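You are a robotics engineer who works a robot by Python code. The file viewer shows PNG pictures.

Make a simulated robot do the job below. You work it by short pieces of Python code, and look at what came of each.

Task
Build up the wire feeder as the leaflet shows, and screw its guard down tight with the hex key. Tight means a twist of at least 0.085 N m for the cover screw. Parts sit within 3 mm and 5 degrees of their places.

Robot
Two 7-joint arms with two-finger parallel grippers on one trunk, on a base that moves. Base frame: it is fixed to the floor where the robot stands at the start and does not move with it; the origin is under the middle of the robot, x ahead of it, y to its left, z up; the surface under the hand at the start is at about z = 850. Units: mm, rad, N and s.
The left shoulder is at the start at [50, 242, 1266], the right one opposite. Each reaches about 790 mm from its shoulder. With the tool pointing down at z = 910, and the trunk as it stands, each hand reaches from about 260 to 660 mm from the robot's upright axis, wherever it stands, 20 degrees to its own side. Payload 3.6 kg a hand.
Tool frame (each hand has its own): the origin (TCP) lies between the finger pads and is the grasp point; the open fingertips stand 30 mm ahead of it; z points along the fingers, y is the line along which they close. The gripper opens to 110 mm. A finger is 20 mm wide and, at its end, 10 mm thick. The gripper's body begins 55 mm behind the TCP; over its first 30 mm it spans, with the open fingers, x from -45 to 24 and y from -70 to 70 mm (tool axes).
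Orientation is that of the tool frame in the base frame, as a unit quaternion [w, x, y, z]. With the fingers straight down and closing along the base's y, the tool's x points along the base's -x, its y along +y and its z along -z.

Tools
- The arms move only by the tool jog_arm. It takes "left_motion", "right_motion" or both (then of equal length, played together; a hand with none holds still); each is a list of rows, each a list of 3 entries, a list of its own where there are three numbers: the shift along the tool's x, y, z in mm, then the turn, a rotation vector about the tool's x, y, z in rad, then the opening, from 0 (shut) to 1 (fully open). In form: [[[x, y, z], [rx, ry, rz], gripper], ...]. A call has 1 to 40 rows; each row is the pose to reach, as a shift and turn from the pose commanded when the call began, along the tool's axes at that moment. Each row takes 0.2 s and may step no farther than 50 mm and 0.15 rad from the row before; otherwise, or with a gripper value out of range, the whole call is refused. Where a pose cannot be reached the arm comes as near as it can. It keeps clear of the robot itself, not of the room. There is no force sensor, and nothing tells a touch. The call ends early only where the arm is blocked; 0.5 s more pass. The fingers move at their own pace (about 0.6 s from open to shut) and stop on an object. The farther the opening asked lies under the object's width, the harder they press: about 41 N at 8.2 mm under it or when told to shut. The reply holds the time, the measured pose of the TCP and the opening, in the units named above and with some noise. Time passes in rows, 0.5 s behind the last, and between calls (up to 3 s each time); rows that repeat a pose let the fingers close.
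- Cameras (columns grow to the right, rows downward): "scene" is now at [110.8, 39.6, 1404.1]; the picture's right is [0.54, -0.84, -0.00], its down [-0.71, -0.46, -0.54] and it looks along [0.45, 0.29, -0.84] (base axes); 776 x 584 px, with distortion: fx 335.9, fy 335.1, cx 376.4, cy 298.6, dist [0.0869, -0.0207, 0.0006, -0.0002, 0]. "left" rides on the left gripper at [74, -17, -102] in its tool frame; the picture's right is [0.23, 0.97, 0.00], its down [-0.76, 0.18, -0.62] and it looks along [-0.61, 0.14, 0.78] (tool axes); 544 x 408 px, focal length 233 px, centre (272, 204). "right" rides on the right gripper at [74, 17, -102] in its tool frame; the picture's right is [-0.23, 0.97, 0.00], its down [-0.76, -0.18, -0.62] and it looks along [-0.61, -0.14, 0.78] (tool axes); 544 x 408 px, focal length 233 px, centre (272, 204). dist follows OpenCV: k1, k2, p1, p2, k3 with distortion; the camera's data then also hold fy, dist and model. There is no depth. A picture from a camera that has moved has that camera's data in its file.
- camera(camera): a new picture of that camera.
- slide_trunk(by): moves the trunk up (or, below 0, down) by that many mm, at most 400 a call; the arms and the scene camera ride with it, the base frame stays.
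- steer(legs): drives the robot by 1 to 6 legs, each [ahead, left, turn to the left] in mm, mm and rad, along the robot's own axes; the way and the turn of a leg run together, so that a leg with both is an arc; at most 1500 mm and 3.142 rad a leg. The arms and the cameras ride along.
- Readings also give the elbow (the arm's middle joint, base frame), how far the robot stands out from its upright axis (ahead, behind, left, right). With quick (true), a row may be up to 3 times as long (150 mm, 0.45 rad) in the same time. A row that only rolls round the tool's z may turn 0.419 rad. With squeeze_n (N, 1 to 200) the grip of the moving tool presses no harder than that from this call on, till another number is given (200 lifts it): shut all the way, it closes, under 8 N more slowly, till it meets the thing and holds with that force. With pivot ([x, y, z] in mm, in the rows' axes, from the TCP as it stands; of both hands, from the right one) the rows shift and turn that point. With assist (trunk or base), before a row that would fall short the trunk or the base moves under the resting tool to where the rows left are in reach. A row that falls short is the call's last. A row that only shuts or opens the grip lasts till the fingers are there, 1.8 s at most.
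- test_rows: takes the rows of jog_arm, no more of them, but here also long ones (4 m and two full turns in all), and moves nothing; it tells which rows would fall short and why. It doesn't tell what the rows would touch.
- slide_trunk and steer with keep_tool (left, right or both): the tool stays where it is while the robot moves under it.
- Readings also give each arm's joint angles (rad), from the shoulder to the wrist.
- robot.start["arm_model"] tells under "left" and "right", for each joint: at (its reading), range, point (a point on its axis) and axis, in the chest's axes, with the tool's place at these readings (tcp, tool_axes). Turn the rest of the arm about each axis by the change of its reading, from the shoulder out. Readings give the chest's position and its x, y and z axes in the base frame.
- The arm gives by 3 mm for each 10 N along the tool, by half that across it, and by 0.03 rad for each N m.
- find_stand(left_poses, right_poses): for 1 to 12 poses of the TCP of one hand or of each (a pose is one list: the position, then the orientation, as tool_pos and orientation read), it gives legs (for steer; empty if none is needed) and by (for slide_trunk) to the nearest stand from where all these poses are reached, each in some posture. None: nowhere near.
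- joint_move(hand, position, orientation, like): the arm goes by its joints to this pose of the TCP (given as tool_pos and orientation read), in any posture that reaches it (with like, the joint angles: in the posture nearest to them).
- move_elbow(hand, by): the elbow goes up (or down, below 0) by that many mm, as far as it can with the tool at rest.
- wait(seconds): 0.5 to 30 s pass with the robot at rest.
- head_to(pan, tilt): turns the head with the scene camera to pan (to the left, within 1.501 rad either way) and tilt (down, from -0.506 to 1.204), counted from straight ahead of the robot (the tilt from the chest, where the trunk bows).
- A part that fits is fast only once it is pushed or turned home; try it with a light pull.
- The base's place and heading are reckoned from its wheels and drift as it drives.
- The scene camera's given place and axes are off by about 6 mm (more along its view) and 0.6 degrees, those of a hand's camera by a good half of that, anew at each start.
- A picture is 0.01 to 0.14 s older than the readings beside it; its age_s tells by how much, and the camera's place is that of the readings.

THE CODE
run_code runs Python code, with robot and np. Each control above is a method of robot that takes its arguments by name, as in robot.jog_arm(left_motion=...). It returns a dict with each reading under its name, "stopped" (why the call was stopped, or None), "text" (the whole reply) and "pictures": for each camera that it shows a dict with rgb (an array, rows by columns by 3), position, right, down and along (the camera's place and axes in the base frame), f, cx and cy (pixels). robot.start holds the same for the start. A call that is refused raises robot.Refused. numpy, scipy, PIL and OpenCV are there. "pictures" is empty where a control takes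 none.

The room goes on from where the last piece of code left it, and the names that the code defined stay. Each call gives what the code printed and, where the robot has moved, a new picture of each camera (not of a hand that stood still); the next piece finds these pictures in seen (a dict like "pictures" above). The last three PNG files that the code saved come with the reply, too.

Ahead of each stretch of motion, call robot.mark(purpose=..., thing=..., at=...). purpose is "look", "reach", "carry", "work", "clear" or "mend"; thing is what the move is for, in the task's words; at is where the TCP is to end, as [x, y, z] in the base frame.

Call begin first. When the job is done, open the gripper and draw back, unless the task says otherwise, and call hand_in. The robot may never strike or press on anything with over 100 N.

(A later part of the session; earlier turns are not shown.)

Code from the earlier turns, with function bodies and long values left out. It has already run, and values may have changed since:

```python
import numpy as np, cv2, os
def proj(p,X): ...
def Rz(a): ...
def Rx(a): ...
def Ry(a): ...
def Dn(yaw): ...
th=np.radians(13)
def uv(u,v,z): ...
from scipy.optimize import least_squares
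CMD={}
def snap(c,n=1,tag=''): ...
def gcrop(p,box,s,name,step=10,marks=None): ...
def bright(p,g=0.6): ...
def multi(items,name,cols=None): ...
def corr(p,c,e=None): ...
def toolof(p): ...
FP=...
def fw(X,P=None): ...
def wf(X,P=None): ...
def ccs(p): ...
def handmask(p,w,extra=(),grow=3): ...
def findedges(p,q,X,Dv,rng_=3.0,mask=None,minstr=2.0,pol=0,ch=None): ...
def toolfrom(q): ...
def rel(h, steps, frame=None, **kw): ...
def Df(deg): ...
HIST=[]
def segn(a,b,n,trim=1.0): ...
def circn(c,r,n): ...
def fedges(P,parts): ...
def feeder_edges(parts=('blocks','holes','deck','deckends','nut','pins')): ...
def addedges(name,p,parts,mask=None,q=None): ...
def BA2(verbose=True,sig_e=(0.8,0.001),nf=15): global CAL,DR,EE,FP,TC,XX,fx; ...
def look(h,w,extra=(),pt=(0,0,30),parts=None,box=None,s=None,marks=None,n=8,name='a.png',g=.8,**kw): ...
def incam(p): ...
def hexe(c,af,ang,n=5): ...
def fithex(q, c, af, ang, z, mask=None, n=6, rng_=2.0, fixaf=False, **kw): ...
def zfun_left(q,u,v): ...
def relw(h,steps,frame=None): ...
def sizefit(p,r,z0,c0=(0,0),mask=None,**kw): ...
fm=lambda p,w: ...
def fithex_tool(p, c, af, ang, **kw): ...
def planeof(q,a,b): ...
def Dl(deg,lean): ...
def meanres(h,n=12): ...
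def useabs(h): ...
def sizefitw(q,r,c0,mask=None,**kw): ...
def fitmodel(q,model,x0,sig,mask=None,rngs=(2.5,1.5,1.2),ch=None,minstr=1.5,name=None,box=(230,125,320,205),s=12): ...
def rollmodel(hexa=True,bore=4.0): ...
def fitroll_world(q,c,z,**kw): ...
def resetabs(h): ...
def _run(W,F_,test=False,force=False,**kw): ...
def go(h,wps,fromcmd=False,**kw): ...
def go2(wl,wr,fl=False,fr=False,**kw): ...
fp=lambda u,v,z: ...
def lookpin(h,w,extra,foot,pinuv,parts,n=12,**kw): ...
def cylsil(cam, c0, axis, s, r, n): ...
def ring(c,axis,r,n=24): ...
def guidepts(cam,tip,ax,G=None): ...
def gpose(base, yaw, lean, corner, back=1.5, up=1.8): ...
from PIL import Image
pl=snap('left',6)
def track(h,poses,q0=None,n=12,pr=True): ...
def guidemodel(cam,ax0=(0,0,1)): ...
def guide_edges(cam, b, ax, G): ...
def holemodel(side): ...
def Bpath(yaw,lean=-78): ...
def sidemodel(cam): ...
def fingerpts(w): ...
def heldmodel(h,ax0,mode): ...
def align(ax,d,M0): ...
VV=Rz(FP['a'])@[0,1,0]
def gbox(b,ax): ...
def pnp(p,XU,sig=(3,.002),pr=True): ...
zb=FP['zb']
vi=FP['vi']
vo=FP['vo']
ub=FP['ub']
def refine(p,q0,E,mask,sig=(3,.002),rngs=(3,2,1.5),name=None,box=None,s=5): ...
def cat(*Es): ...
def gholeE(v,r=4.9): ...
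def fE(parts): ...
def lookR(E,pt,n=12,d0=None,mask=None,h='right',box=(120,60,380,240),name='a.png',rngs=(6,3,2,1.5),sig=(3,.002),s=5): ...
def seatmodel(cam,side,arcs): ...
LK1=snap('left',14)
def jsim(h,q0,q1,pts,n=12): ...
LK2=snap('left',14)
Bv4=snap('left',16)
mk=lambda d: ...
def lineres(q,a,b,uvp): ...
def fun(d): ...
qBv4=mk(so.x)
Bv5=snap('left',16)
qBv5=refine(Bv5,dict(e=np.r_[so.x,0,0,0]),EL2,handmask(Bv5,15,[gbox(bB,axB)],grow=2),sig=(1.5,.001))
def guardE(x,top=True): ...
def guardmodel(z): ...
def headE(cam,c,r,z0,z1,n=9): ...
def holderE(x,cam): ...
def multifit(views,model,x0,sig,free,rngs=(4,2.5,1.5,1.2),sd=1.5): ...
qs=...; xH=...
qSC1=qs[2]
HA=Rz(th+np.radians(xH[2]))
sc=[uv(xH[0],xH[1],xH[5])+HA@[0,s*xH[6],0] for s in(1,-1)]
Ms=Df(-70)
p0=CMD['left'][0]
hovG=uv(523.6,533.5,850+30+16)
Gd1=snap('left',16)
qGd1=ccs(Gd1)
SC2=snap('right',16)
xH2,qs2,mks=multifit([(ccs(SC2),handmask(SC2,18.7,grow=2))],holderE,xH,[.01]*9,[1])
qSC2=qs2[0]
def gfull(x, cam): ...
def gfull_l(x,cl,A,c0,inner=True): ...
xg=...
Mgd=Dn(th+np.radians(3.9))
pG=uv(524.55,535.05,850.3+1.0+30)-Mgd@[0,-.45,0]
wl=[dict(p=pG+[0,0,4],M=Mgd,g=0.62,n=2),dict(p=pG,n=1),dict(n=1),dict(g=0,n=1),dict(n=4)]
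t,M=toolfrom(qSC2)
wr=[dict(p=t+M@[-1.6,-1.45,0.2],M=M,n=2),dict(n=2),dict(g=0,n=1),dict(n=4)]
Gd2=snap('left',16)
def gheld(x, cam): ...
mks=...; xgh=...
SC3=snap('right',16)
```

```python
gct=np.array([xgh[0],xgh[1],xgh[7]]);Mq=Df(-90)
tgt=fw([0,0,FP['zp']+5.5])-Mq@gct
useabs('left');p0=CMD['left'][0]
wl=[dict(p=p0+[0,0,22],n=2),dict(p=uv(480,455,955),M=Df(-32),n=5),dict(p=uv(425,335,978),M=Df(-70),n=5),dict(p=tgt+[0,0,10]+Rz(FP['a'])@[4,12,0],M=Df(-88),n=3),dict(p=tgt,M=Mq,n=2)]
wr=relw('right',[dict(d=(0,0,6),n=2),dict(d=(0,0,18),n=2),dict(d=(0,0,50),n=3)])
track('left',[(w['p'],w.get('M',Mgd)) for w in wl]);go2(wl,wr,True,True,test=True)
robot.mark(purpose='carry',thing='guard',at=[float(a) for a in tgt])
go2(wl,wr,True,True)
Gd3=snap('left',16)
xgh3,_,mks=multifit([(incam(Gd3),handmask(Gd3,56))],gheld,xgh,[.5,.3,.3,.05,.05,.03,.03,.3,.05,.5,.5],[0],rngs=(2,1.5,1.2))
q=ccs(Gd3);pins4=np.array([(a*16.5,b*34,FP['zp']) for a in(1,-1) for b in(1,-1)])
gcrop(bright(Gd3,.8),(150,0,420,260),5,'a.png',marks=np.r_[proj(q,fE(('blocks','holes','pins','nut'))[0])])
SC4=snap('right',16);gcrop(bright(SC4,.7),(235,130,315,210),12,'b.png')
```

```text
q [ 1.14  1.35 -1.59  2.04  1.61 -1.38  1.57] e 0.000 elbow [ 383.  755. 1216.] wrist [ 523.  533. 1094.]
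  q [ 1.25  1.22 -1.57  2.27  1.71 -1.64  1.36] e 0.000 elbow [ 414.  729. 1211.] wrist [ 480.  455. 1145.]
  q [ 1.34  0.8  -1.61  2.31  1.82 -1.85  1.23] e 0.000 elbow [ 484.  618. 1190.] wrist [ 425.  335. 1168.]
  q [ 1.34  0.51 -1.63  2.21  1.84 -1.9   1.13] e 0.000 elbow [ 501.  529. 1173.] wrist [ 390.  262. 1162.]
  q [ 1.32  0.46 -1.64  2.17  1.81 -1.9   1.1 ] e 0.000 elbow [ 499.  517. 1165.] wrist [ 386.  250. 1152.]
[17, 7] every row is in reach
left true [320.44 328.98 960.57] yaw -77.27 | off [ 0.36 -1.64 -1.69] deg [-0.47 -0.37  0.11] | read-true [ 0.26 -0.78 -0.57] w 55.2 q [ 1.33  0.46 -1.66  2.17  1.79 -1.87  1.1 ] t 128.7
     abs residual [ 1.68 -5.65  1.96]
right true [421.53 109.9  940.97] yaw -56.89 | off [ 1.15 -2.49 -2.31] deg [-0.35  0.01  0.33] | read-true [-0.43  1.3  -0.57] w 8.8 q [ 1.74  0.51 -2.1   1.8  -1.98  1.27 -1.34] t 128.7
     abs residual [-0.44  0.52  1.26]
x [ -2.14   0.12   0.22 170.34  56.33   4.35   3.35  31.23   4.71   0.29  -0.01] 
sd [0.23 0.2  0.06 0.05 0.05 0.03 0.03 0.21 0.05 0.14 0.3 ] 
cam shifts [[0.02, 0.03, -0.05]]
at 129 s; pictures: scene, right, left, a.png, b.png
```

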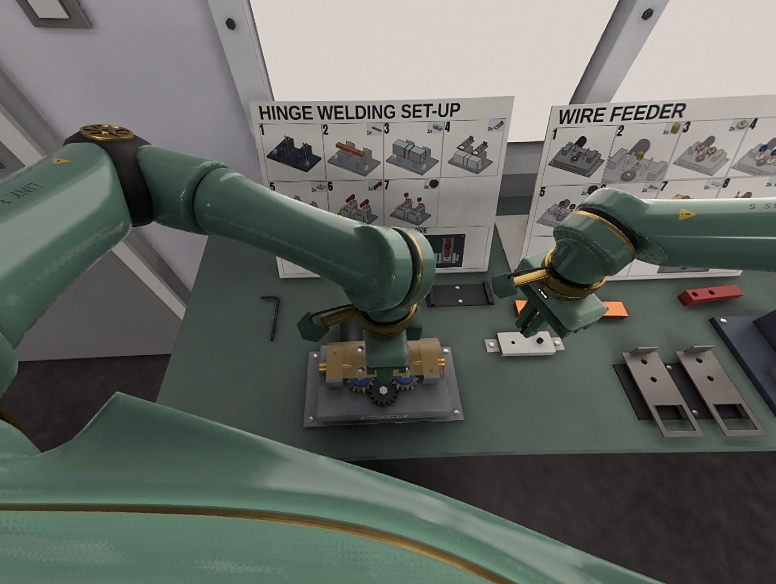

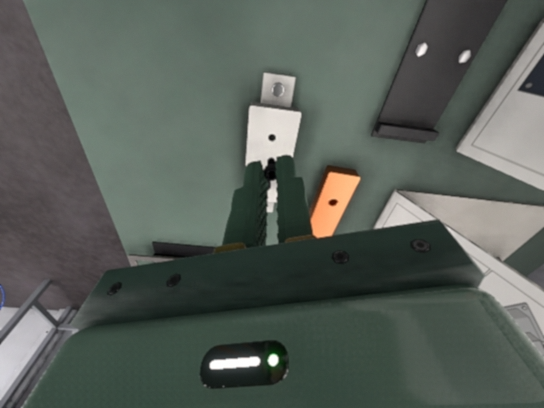

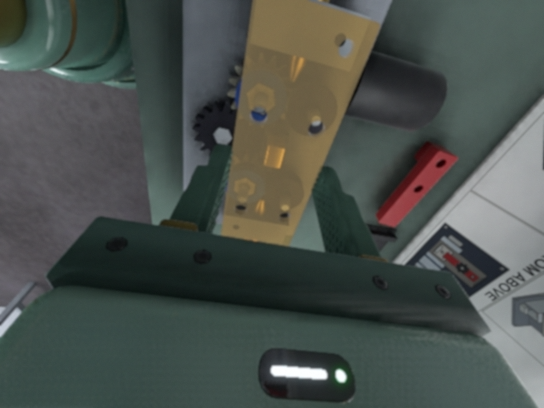

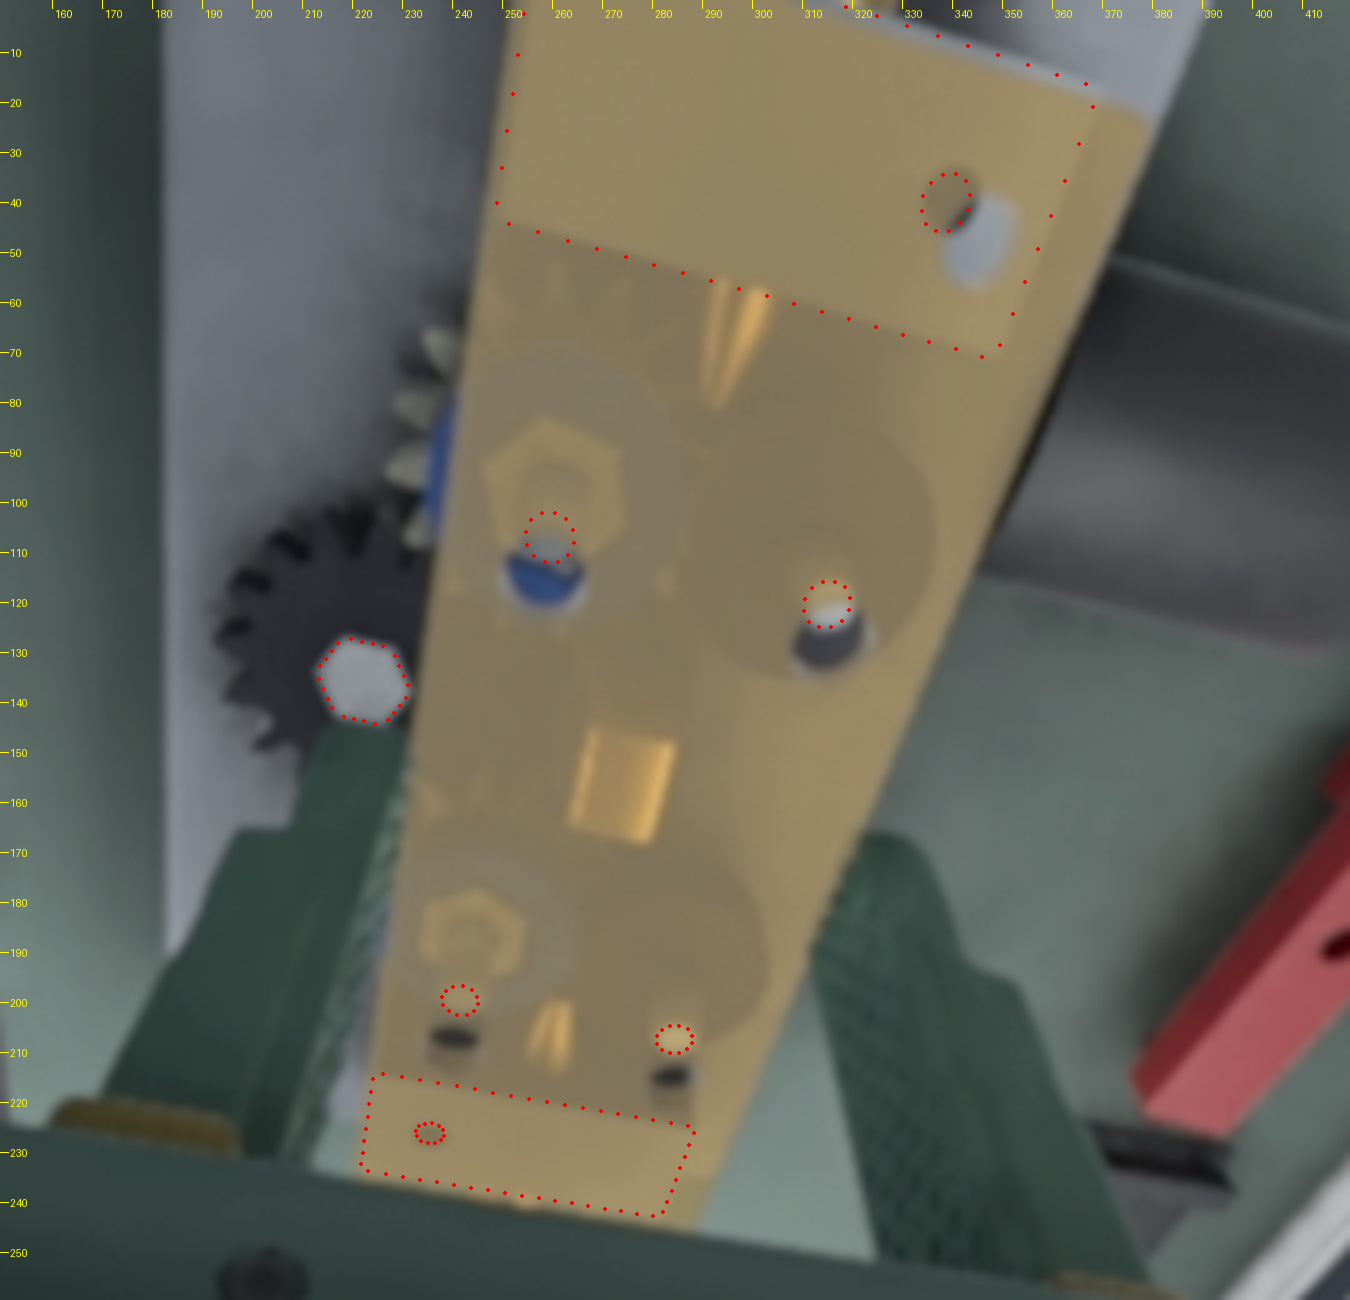

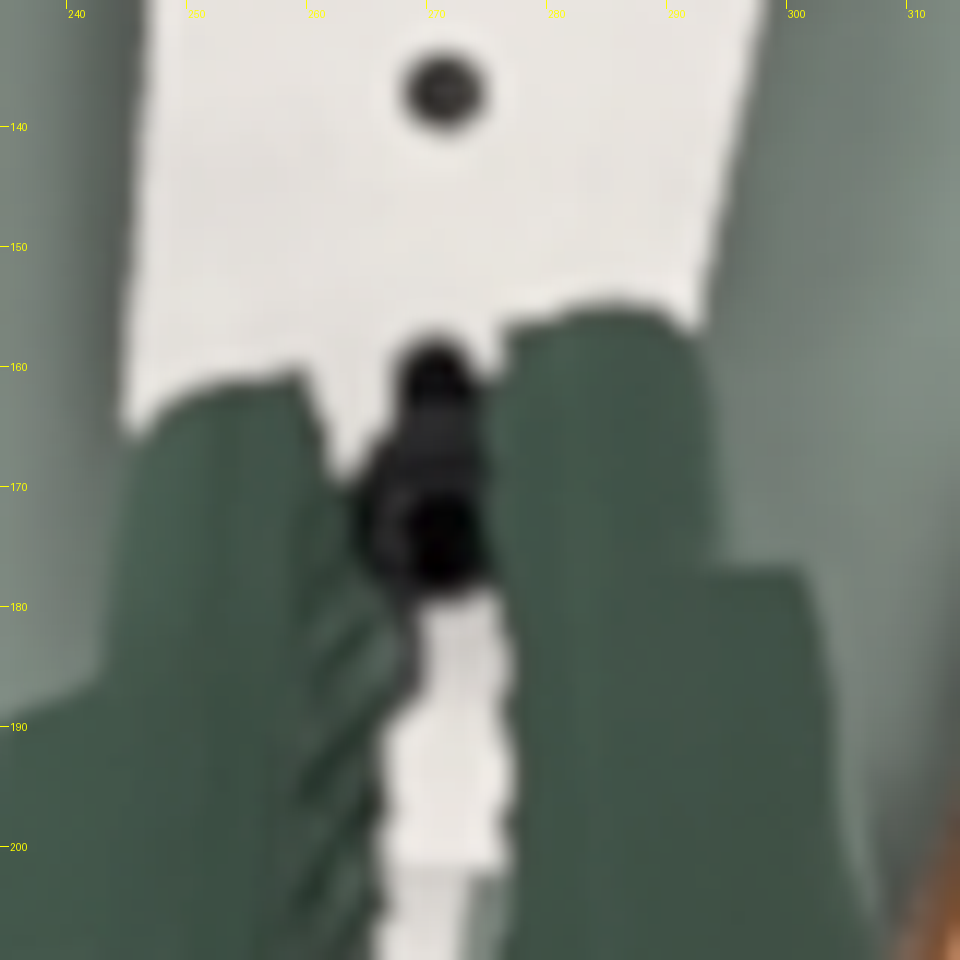

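```python
def sE(a,b,n,m=1.):
    X,Dv=segn(np.array(a,float),np.array(b,float),n,m);return fw(X),Dv@Rz(FP['a']).T
EG=cat(fE(('nut','holeL','pinBR')),sE((-ub,vi,zb),(ub,vi,zb),18,3),sE((-ub,-vi,zb),(ub,-vi,zb),12,3),sE((ub,vi,zb),(ub,vo,zb),6,2),sE((0,vo,zb),(ub,vo,zb),8,2),sE((FP['df'],-10,FP['zd']),(FP['df'],95,FP['zd']),16))
def guardstate(p,q,x):
    t,M=toolfrom(q);A=Rx(np.radians(x[10]))@Ry(np.radians(x[9]))@Rz(np.radians(x[2]))@np.diag([-1,1,-1.]);c0=np.array([x[0],x[1],x[7]])
    H=np.array([wf(t+M@(c0+A@[a*34,b*16.5,0])) for a in(1,-1) for b in(1,-1)]);AA=Rz(-FP['a'])@M@A
    print('holes',np.round(H,2).tolist(),'\ncentre',H.mean(0),'yaw',np.degrees(np.arctan2(AA[1,0],AA[0,0]))+90,'tilt',np.degrees(AA[:2,2]));return t,M,H.mean(0),AA
qGd3=refine(Gd3,dict(),EG,handmask(Gd3,56,grow=2),sig=(2,.001),rngs=(2,1.5,1.2),name='a.png',box=(170,0,390,250),s=5)
t,M,gc_,AA=guardstate(Gd3,qGd3,xgh3)
```

```text
refine n 94 med 0.18 [-0.13 -0.47 -0.7 ] [0.02 0.01 0.04]
holes [[16.35, -36.43, 928.84], [-16.65, -36.39, 928.69], [16.44, 31.57, 928.58], [-16.56, 31.61, 928.43]] 
centre [ -0.1   -2.41 928.64] yaw -0.07046010177067785 tilt [-0.26  0.22]
at 129 s; pictures: a.png
```

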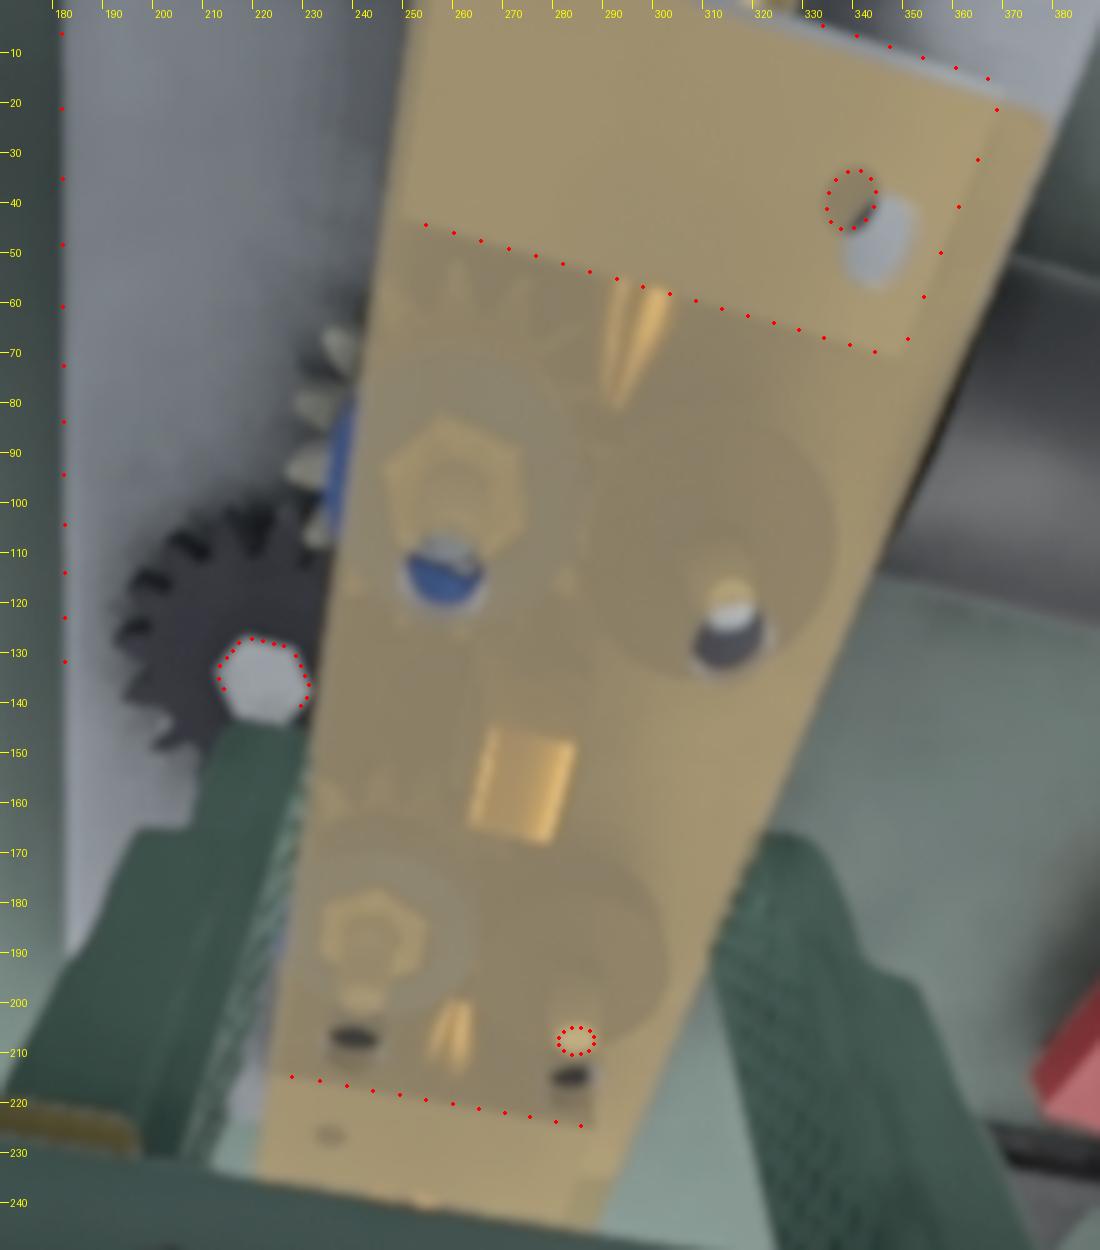

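```python
rel('left',[dict(d=(0.1,2.4,-1.0),n=1),dict(d=(0.1,2.4,-6.5),n=2)])
Gd4=snap('left',14)
qGd4=refine(Gd4,dict(e=qGd3['e']),EG,handmask(Gd4,56,grow=2),sig=(2,.001),rngs=(3,2,1.5,1.2),name='a.png',box=(170,0,390,250),s=5)
xgh4,_,mks=multifit([(incam(Gd4),handmask(Gd4,56))],gheld,xgh3,[.5,.3,.3,.05,.05,.03,.03,.3,.05,.5,.5],[0],rngs=(2,1.5,1.2))
t,M,gc_,AA=guardstate(Gd4,qGd4,xgh4)
```

```text
left true [318.34 331.04 954.7 ] yaw -77.44 | off [-1.3  -1.95 -1.06] deg [-0.38 -0.43 -0.06] | read-true [2.26 0.46 0.4 ] w 55.2 q [ 1.32  0.47 -1.66  2.18  1.77 -1.87  1.09] t 129.6
     abs residual [-0.03 -6.    2.58]
refine n 88 med 0.25 [0.44 0.31 0.18] [0.02 0.02 0.07]
x [ -2.1    0.04   0.24 170.33  56.31   4.37   3.36  31.31   4.69  -0.04   0.2 ] 
sd [0.23 0.2  0.06 0.05 0.05 0.03 0.03 0.21 0.05 0.16 0.31] 
cam shifts [[-0.01, 0.06, -0.06]]
holes [[15.38, -33.27, 923.87], [-17.62, -33.13, 923.8], [15.66, 34.73, 923.31], [-17.34, 34.86, 923.23]] 
centre [ -0.98   0.8  923.55] yaw -0.23811486713897523 tilt [-0.13  0.47]
at 130 s; pictures: scene, left, a.png
```

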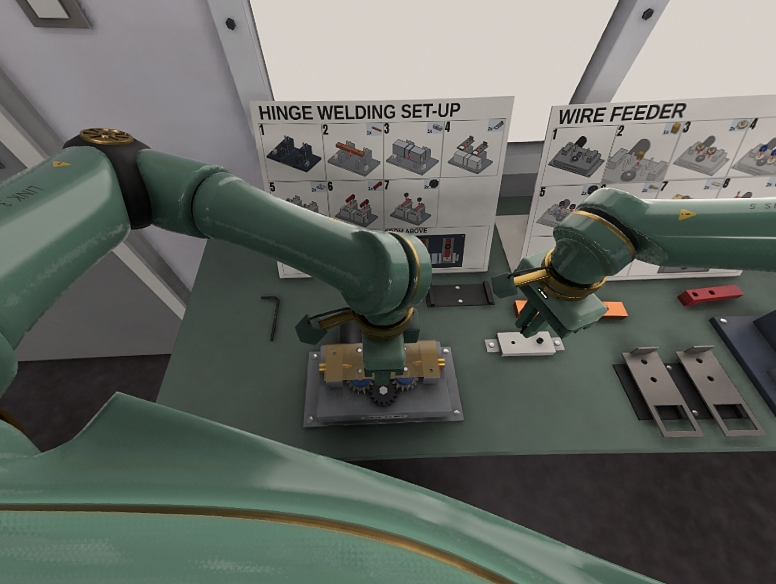

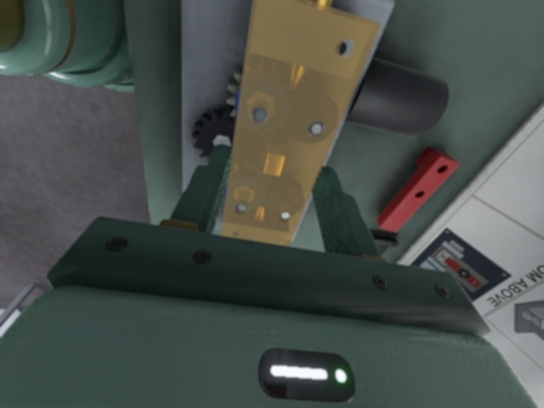

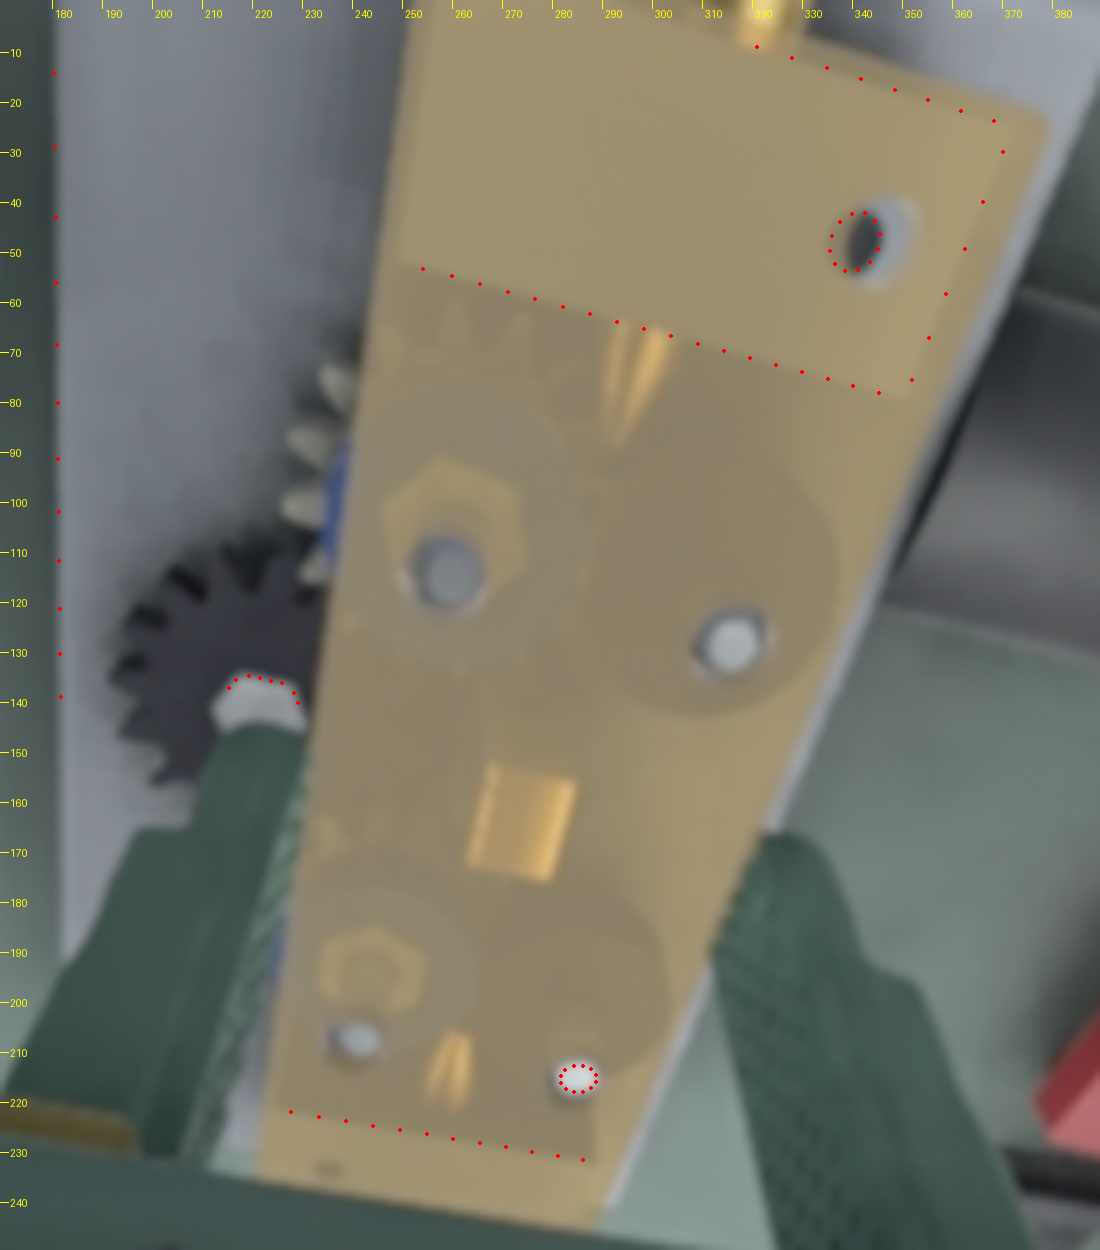

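```python
rel('left',[dict(d=(0.8,-0.6,-1.5),n=1),dict(d=(0.8,-0.6,-10),n=2)])
HIST[-1]['contact']=True
Gd5=snap('left',14)
EG2=cat(fE(('holeL','pinBR','pinBL','pinFL')),sE((-ub,vi,zb),(ub,vi,zb),18,3),sE((-ub,-vi,zb),(ub,-vi,zb),12,3),sE((FP['df'],-10,FP['zd']),(FP['df'],95,FP['zd']),16))
qGd5=refine(Gd5,dict(e=qGd4['e']),EG2,handmask(Gd5,56,grow=2),sig=(2,.001),rngs=(3,2,1.5,1.2),name='a.png',box=(170,0,390,250),s=5)
xgh5,_,mks=multifit([(incam(Gd5),handmask(Gd5,56))],gheld,xgh4,[.5,.3,.3,.05,.05,.03,.03,.3,.05,.5,.5],[0],rngs=(2,1.5,1.2))
t,M,gc_,AA=guardstate(Gd5,qGd5,xgh4)
```

```text
left true [318.68 330.79 945.94] yaw -77.47 | off [-1.88 -1.78  0.18] deg [-0.22 -0.3  -0.1 ] | read-true [1.82 0.71 0.26] w 55.2 q [ 1.3   0.47 -1.67  2.16  1.75 -1.86  1.08] t 130.4
     abs residual [-0.65 -5.9   3.82]
refine n 90 med 0.17 [0.69 0.32 0.44] [0.02 0.01 0.05]
x [ -2.06   0.06   0.14 170.32  56.32   4.39   3.35  31.26   4.68  -0.06   0.51] 
sd [0.23 0.2  0.06 0.05 0.05 0.03 0.03 0.21 0.05 0.15 0.31] 
cam shifts [[-0.01, -0.01, 0.04]]
holes [[15.79, -33.57, 915.25], [-17.21, -33.4, 915.23], [16.14, 34.43, 914.89], [-16.86, 34.59, 914.87]] 
centre [ -0.54   0.51 915.06] yaw -0.28938972545819297 tilt [-0.04  0.3 ]
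at 130 s; pictures: scene, left, a.png
```

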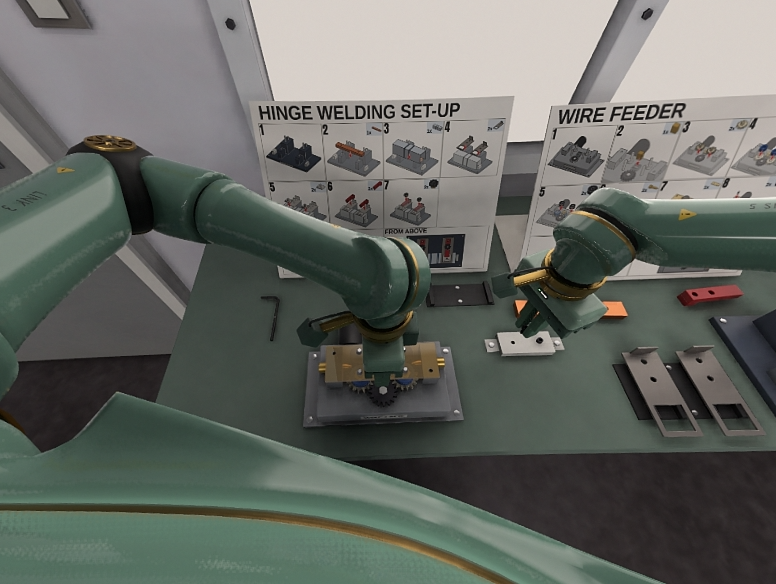

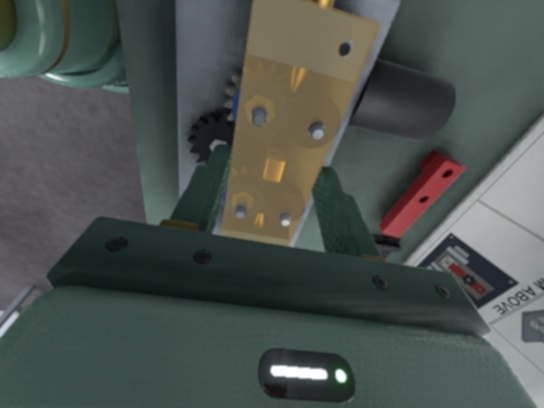

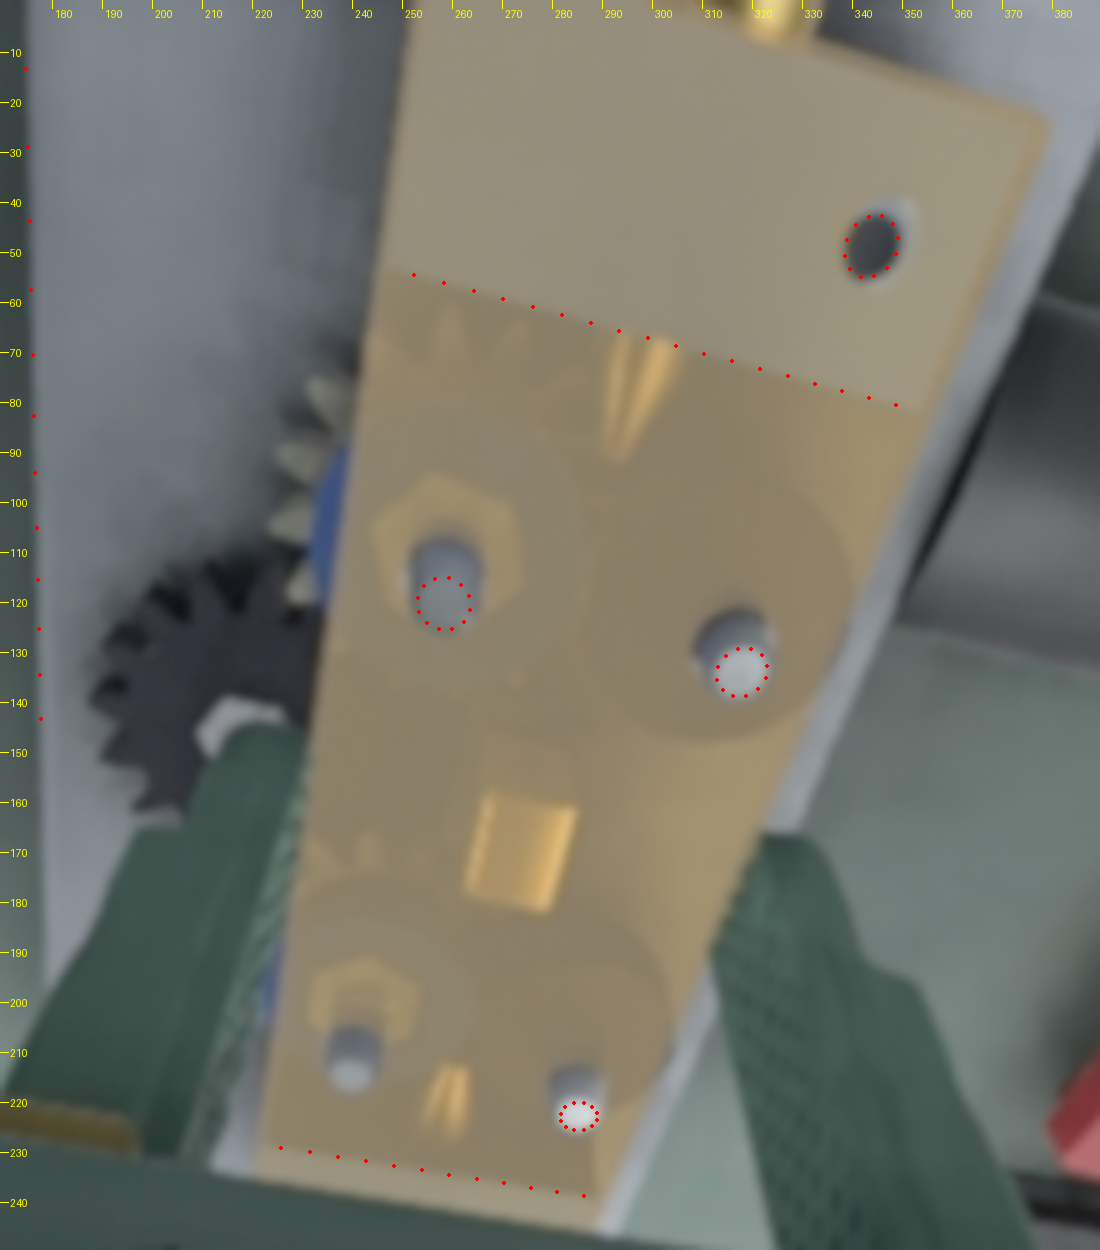

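```python
_,qs3,_=multifit([(ccs(SC3),handmask(SC3,9,grow=2))],holderE,xH,[.01]*9,[1]);t,M=toolfrom(qs3[0]);print('screw foot in tool at grasp',M.T@(sc[0]-t))
def screwheld(x,cam):
    cx,cy,z0,r,hh,rs,Ls=x[:7];v=cam[:2]-[cx,cy];a0=np.degrees(np.arctan2(v[1],v[0]));E=[]
    for z,rr,a,b,n in[(z0-hh,r,a0+100,a0+260,10),(z0+Ls,rs,a0-80,a0+80,9),(z0,r,a0-85,a0-50,3),(z0,r,a0+50,a0+85,3)]:
        t=np.radians(np.linspace(a,b,n));E.append((np.c_[cx+rr*np.cos(t),cy+rr*np.sin(t),z+0*t],np.c_[-np.sin(t),np.cos(t),0*t]))
    return cat(*E)
ms=np.zeros((408,544),np.uint8);cv2.fillPoly(ms,[np.int32([(274.5,150),(275,175),(276,200),(300,200),(300,150)])],1);cv2.fillPoly(ms,[np.int32([(262,179),(269,180),(269,200),(250,200)])],1)
xs,_,mks=multifit([(incam(SC4),ms>0)],screwheld,[0,-.4,31.1,4.4,5.7,2.45,10],[1,.5,.2,.2,.4,.2,4],[0],rngs=(2,1.5,1.2))
gcrop(bright(SC4,.55),(255,150,290,190),25,'a.png',marks=mks[0])
def keyE(x,cam):
    tu,tv,a,Lk,Sk,r,z=x[:7];A=Rz(th+np.radians(a));c0=uv(tu,tv,z);E=[]
    for b,ax,s in[(c0,A[:,0],np.linspace(3,Lk-9,22)),(c0+A[:,0]*Lk,A[:,1],np.linspace(9,Sk-3,7))]:
        X=cylsil(cam,b,ax,s,[r]*len(s),0);E.append((X,np.tile(ax,(len(X),1))))
    E.append((c0+np.outer([-1,0,1],A[:,1]),np.tile(A[:,1],(3,1))));E.append((c0+A[:,0]*Lk+A[:,1]*Sk+np.outer([-1,0,1],A[:,0]),np.tile(A[:,0],(3,1))))
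    return cat(*E)
V=[(qGd1,handmask(Gd1,72)),(ccs(Gd2),handmask(Gd2,56)),(ccs(LK1),handmask(LK1,15)),(ccs(LK2),handmask(LK2,15)),(qBv4,handmask(Bv4,15)),(qBv5,handmask(Bv5,15))]
xk,qk,mks=multifit(V,keyE,[464,442,-.5,94,31,2.2,852.3],[3,3,2,3,3,.5,1],[0,1,1,1,1,1],rngs=(5,3,2,1.5))
multi([(bright(Gd2,.6),(80,0,190,205),5,mks[1]),(bright(Bv4,.6),(375,55,535,140),7,mks[4])],'b.png')
Image.open('b.png').crop((0,0,2240,1025)).resize((1792,820)).save('b.png')
```

```text
x [434.29  -7.42  -0.55  46.58  20.38 862.27  22.23   4.34   5.83] 
sd [0.01 0.01 0.01 0.01 0.01 0.01 0.01 0.01 0.01] 
cam shifts [[0.38, -0.14, 1.13]]
screw foot in tool at grasp [ 2.84  1.45 32.  ]
x [-0.34 -0.46 31.09  4.37  5.71  2.45 12.67] 
sd [0.35 0.25 0.2  0.13 0.36 0.17 0.65] 
cam shifts [[0.02, 0.02, 0.01]]
x [463.48 443.42  -1.73  94.99  31.79   1.09 851.59] 
sd [0.45 0.43 0.04 0.46 0.19 0.02 0.82] 
cam shifts [[-0.04, -0.14, 0.01], [0.92, 0.2, -0.79], [0.8, 0.85, 0.99], [0.6, 1.12, 1.74], [-0.81, 1.24, -0.25], [0.12, 1.2, -0.52]]
at 130 s; pictures: a.png, b.png
```

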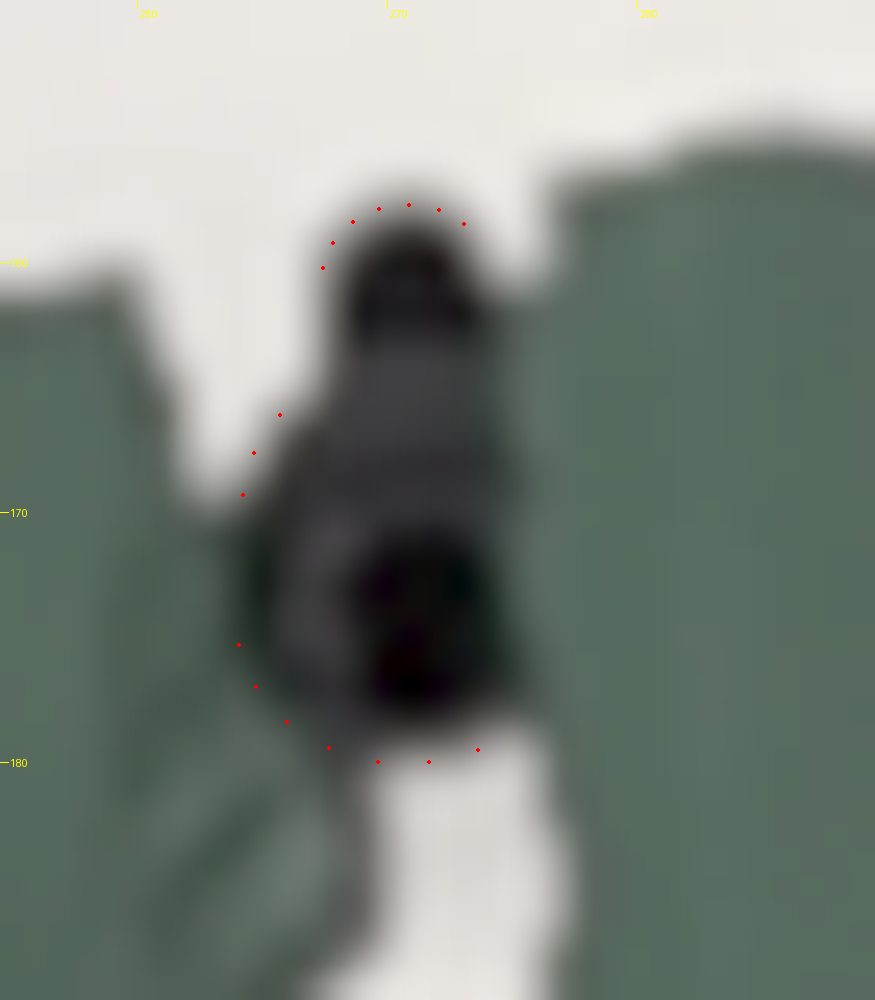

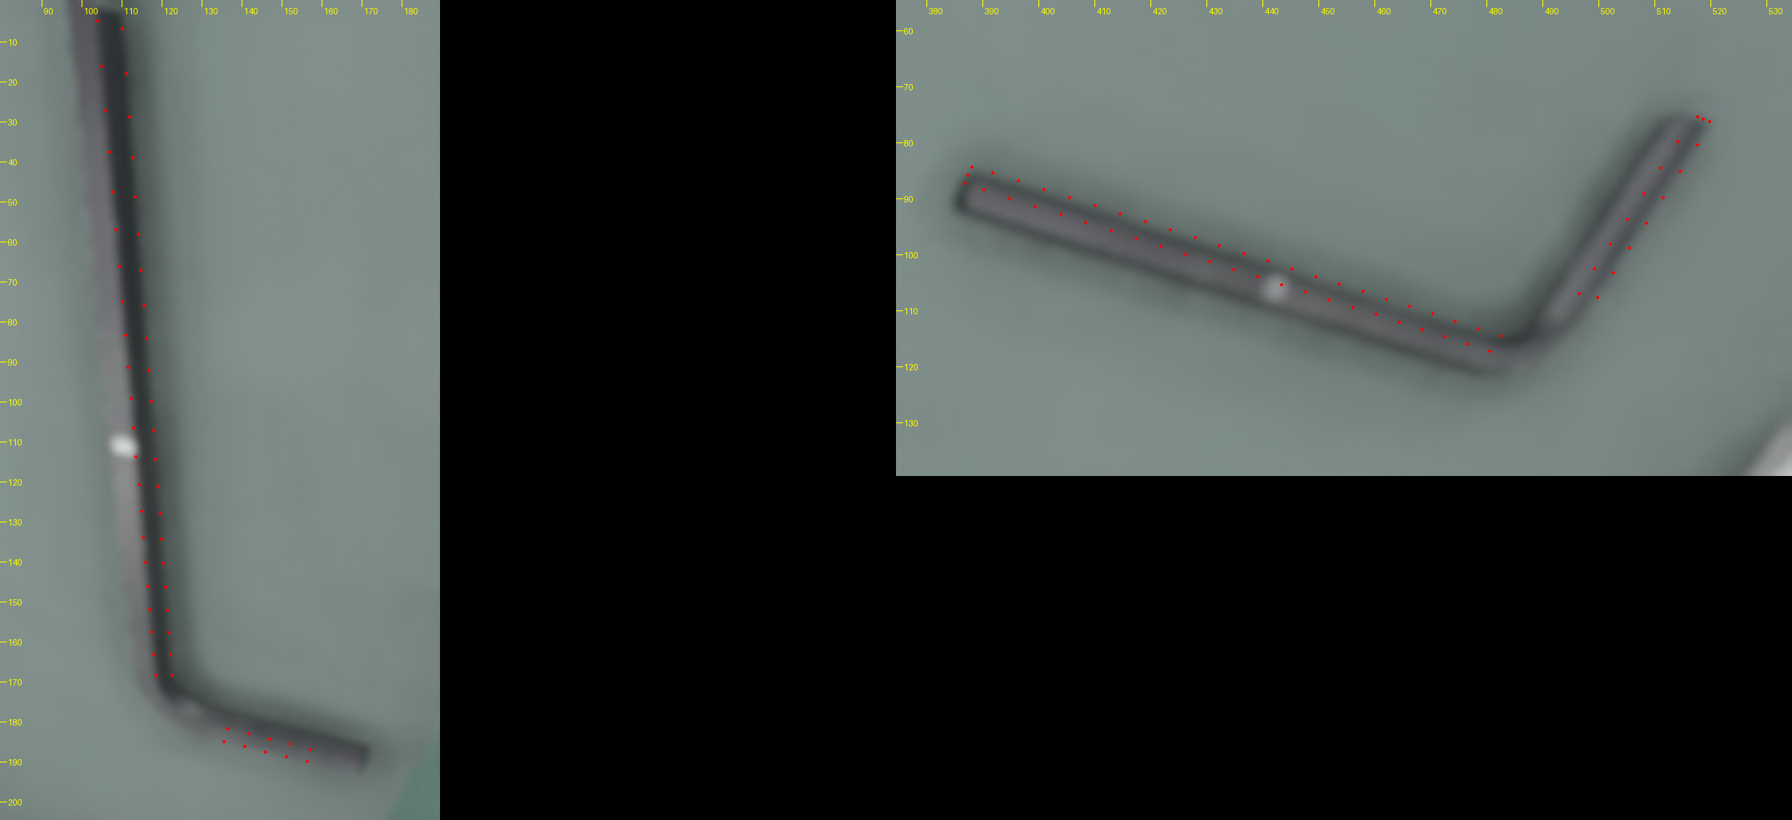

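```python
_fe=findedges
def multifit(views,model,x0,sig,free,rngs=(4,2.5,1.5,1.2),sd=1.5,ch=None,minstr=2.0,quiet=False):
    n=len(x0);x=np.r_[x0,np.zeros(3*len(views))];x00=x.copy();sg=np.r_[sig,np.repeat([sd if f else .25 for f in free],3)]
    mk=lambda k,x:corr(views[k][0],np.zeros(6),np.r_[x[n+3*k:n+3*k+3],0,0,0])
    for r_ in rngs:
        F=[]
        for k,(q,mask) in enumerate(views):
            qk=mk(k,x);X,Dv=model(x,qk['position']);f=findedges(q,qk,X,Dv,r_,mask,ch=ch,minstr=minstr);F.append(([a[0] for a in f],np.array([a[1] for a in f]),np.array([a[2] for a in f]),np.clip(np.array([a[3] for a in f])/(3*minstr),.3,1)))
        def fun(x):
            r=np.concatenate([((proj(mk(k,x),model(x,mk(k,x)['position'])[0][I])-U)*N).sum(1)*w/.35 for k,(I,U,N,w) in enumerate(F)])
            return np.r_[np.sign(r)*np.sqrt(np.log1p(r*r)),(x-x00)/sg]
        so=least_squares(fun,x,x_scale=sg);x=so.x
    if not quiet: print('x',x[:n],'sd',np.sqrt(np.diag(np.linalg.pinv(so.jac.T@so.jac)))[:n])
    print('cam shifts',np.round(x[n:].reshape(-1,3),2).tolist(),'n',[len(f[0]) for f in F])
    return x[:n],[mk(k,x) for k in range(len(views))],[proj(mk(k,x),model(x,mk(k,x)['position'])[0][F[k][0]]) for k in range(len(views))]
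xk,qk,mks=multifit(V,keyE,[463.5,442,-1.7,94.5,32.5,2.2,852.3],[3,3,2,3,3,.5,1],[0,1,1,1,1,1],rngs=(3,2,1.5),ch=(-1.5,2,-.5),minstr=1.)
gcrop(bright(Bv4,.6),(375,55,535,140),9,'c.png',marks=mks[4])
KA=Rz(th+np.radians(xk[2]));keyT=uv(xk[0],xk[1],xk[6]);Mkey=Dn(th+np.radians(xk[2]))
hovK=keyT+KA[:,0]*11.5+[0,0,30+13]
robot.mark(purpose='clear',thing='guard',at=[float(a) for a in fw([0,0,980])])
rel('left',[dict(d=(0.3,-0.3,0.7),yaw=0.25,n=1),dict(g=0.61,n=1),dict(n=1),dict(d=(0.3,-0.3,30),yaw=0.25,n=2)])
useabs('left');useabs('right')
wl=[dict(p=uv(440,352,978),M=Df(-62),g=0.45,n=4),dict(p=hovK+[0,0,28]+uv(-3,-12,0),M=Df(-14),g=0.2,n=6),dict(p=hovK,M=Mkey,n=2)]
stip=np.array([xs[0],xs[1],xs[2]+xs[6]]);hR_=np.array([-FP['uh'],-FP['vh']]);tgt=fw([*hR_,924.5])-Ms@stip
p0=CMD['right'][0]
wr=[dict(p=p0,M=Ms,n=2),dict(p=fw([8,-135,982]),n=4),dict(p=tgt+[0,0,7]-VV*6,n=4),dict(p=tgt,n=2)]
go2(wl,wr,True,True,test=True)
robot.mark(purpose='carry',thing='first screw',at=[float(a) for a in tgt])
go2(wl,wr,True,True)
SC5=snap('right',16);q=ccs(SC5)
ES=cat(fE(('nut','pinBR','pinFR','pinFL','pinBL')),sE((FP['df'],-98,FP['zd']),(FP['df'],10,FP['zd']),16),sE((-ub,-vi,zb),(ub,-vi,zb),14,3))
gcrop(bright(SC5,.8),(130,0,390,230),5,'a.png',marks=proj(q,np.r_[ES[0],fE(('holeR',))[0]]))
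Ky1=snap('left',16);q=ccs(Ky1);gcrop(bright(Ky1,.7),(220,110,340,250),8,'b.png',marks=proj(q,keyE(xk,q['position'])[0]))
```

```text
x [464.17 441.82  -1.84  93.23  34.09   2.45 851.56] sd [0.45 0.43 0.05 0.46 0.23 0.02 0.81]
cam shifts [[0.0, -0.14, 0.03], [0.97, 0.7, 0.24], [1.31, 1.24, 0.77], [-1.99, 0.79, -1.69], [-0.74, 1.59, 0.8], [0.2, 0.85, 0.54]] n [47, 55, 64, 60, 64, 58]
left true [319.54 332.38 976.68] yaw -77.50 | off [-1.37  0.03  0.92] deg [-0.28 -0.41 -0.37] | read-true [ 2.56  0.32 -1.18] w 67.2 q [ 1.39  0.47 -1.65  2.2   1.85 -1.88  1.11] t 131.8
     abs residual [-0.02 -3.87  4.55]
[12, 12] every row is in reach
left true [364.74 538.18 893.8 ] yaw 11.31 | off [ 0.58  1.04 -0.76] deg [0.   0.08 0.15] | read-true [ 2.16 -0.28 -0.4 ] w 21.9 q [ 1.17  1.13 -1.66  2.16  1.52 -1.5   1.88] t 134.8
     abs residual [-1.6  -3.99 -1.1 ]
right true [317.31 254.18 969.65] yaw -57.46 | off [-2.87 -0.04  1.39] deg [-0.21  0.05 -0.08] | read-true [2.79 0.02 0.15] w 8.8 q [ 1.73  0.18 -1.98  2.02 -2.09  1.41 -0.81] t 134.8
     abs residual [-3.03  1.82  3.95]
at 135 s; pictures: scene, right, left, c.png, a.png, b.png
```

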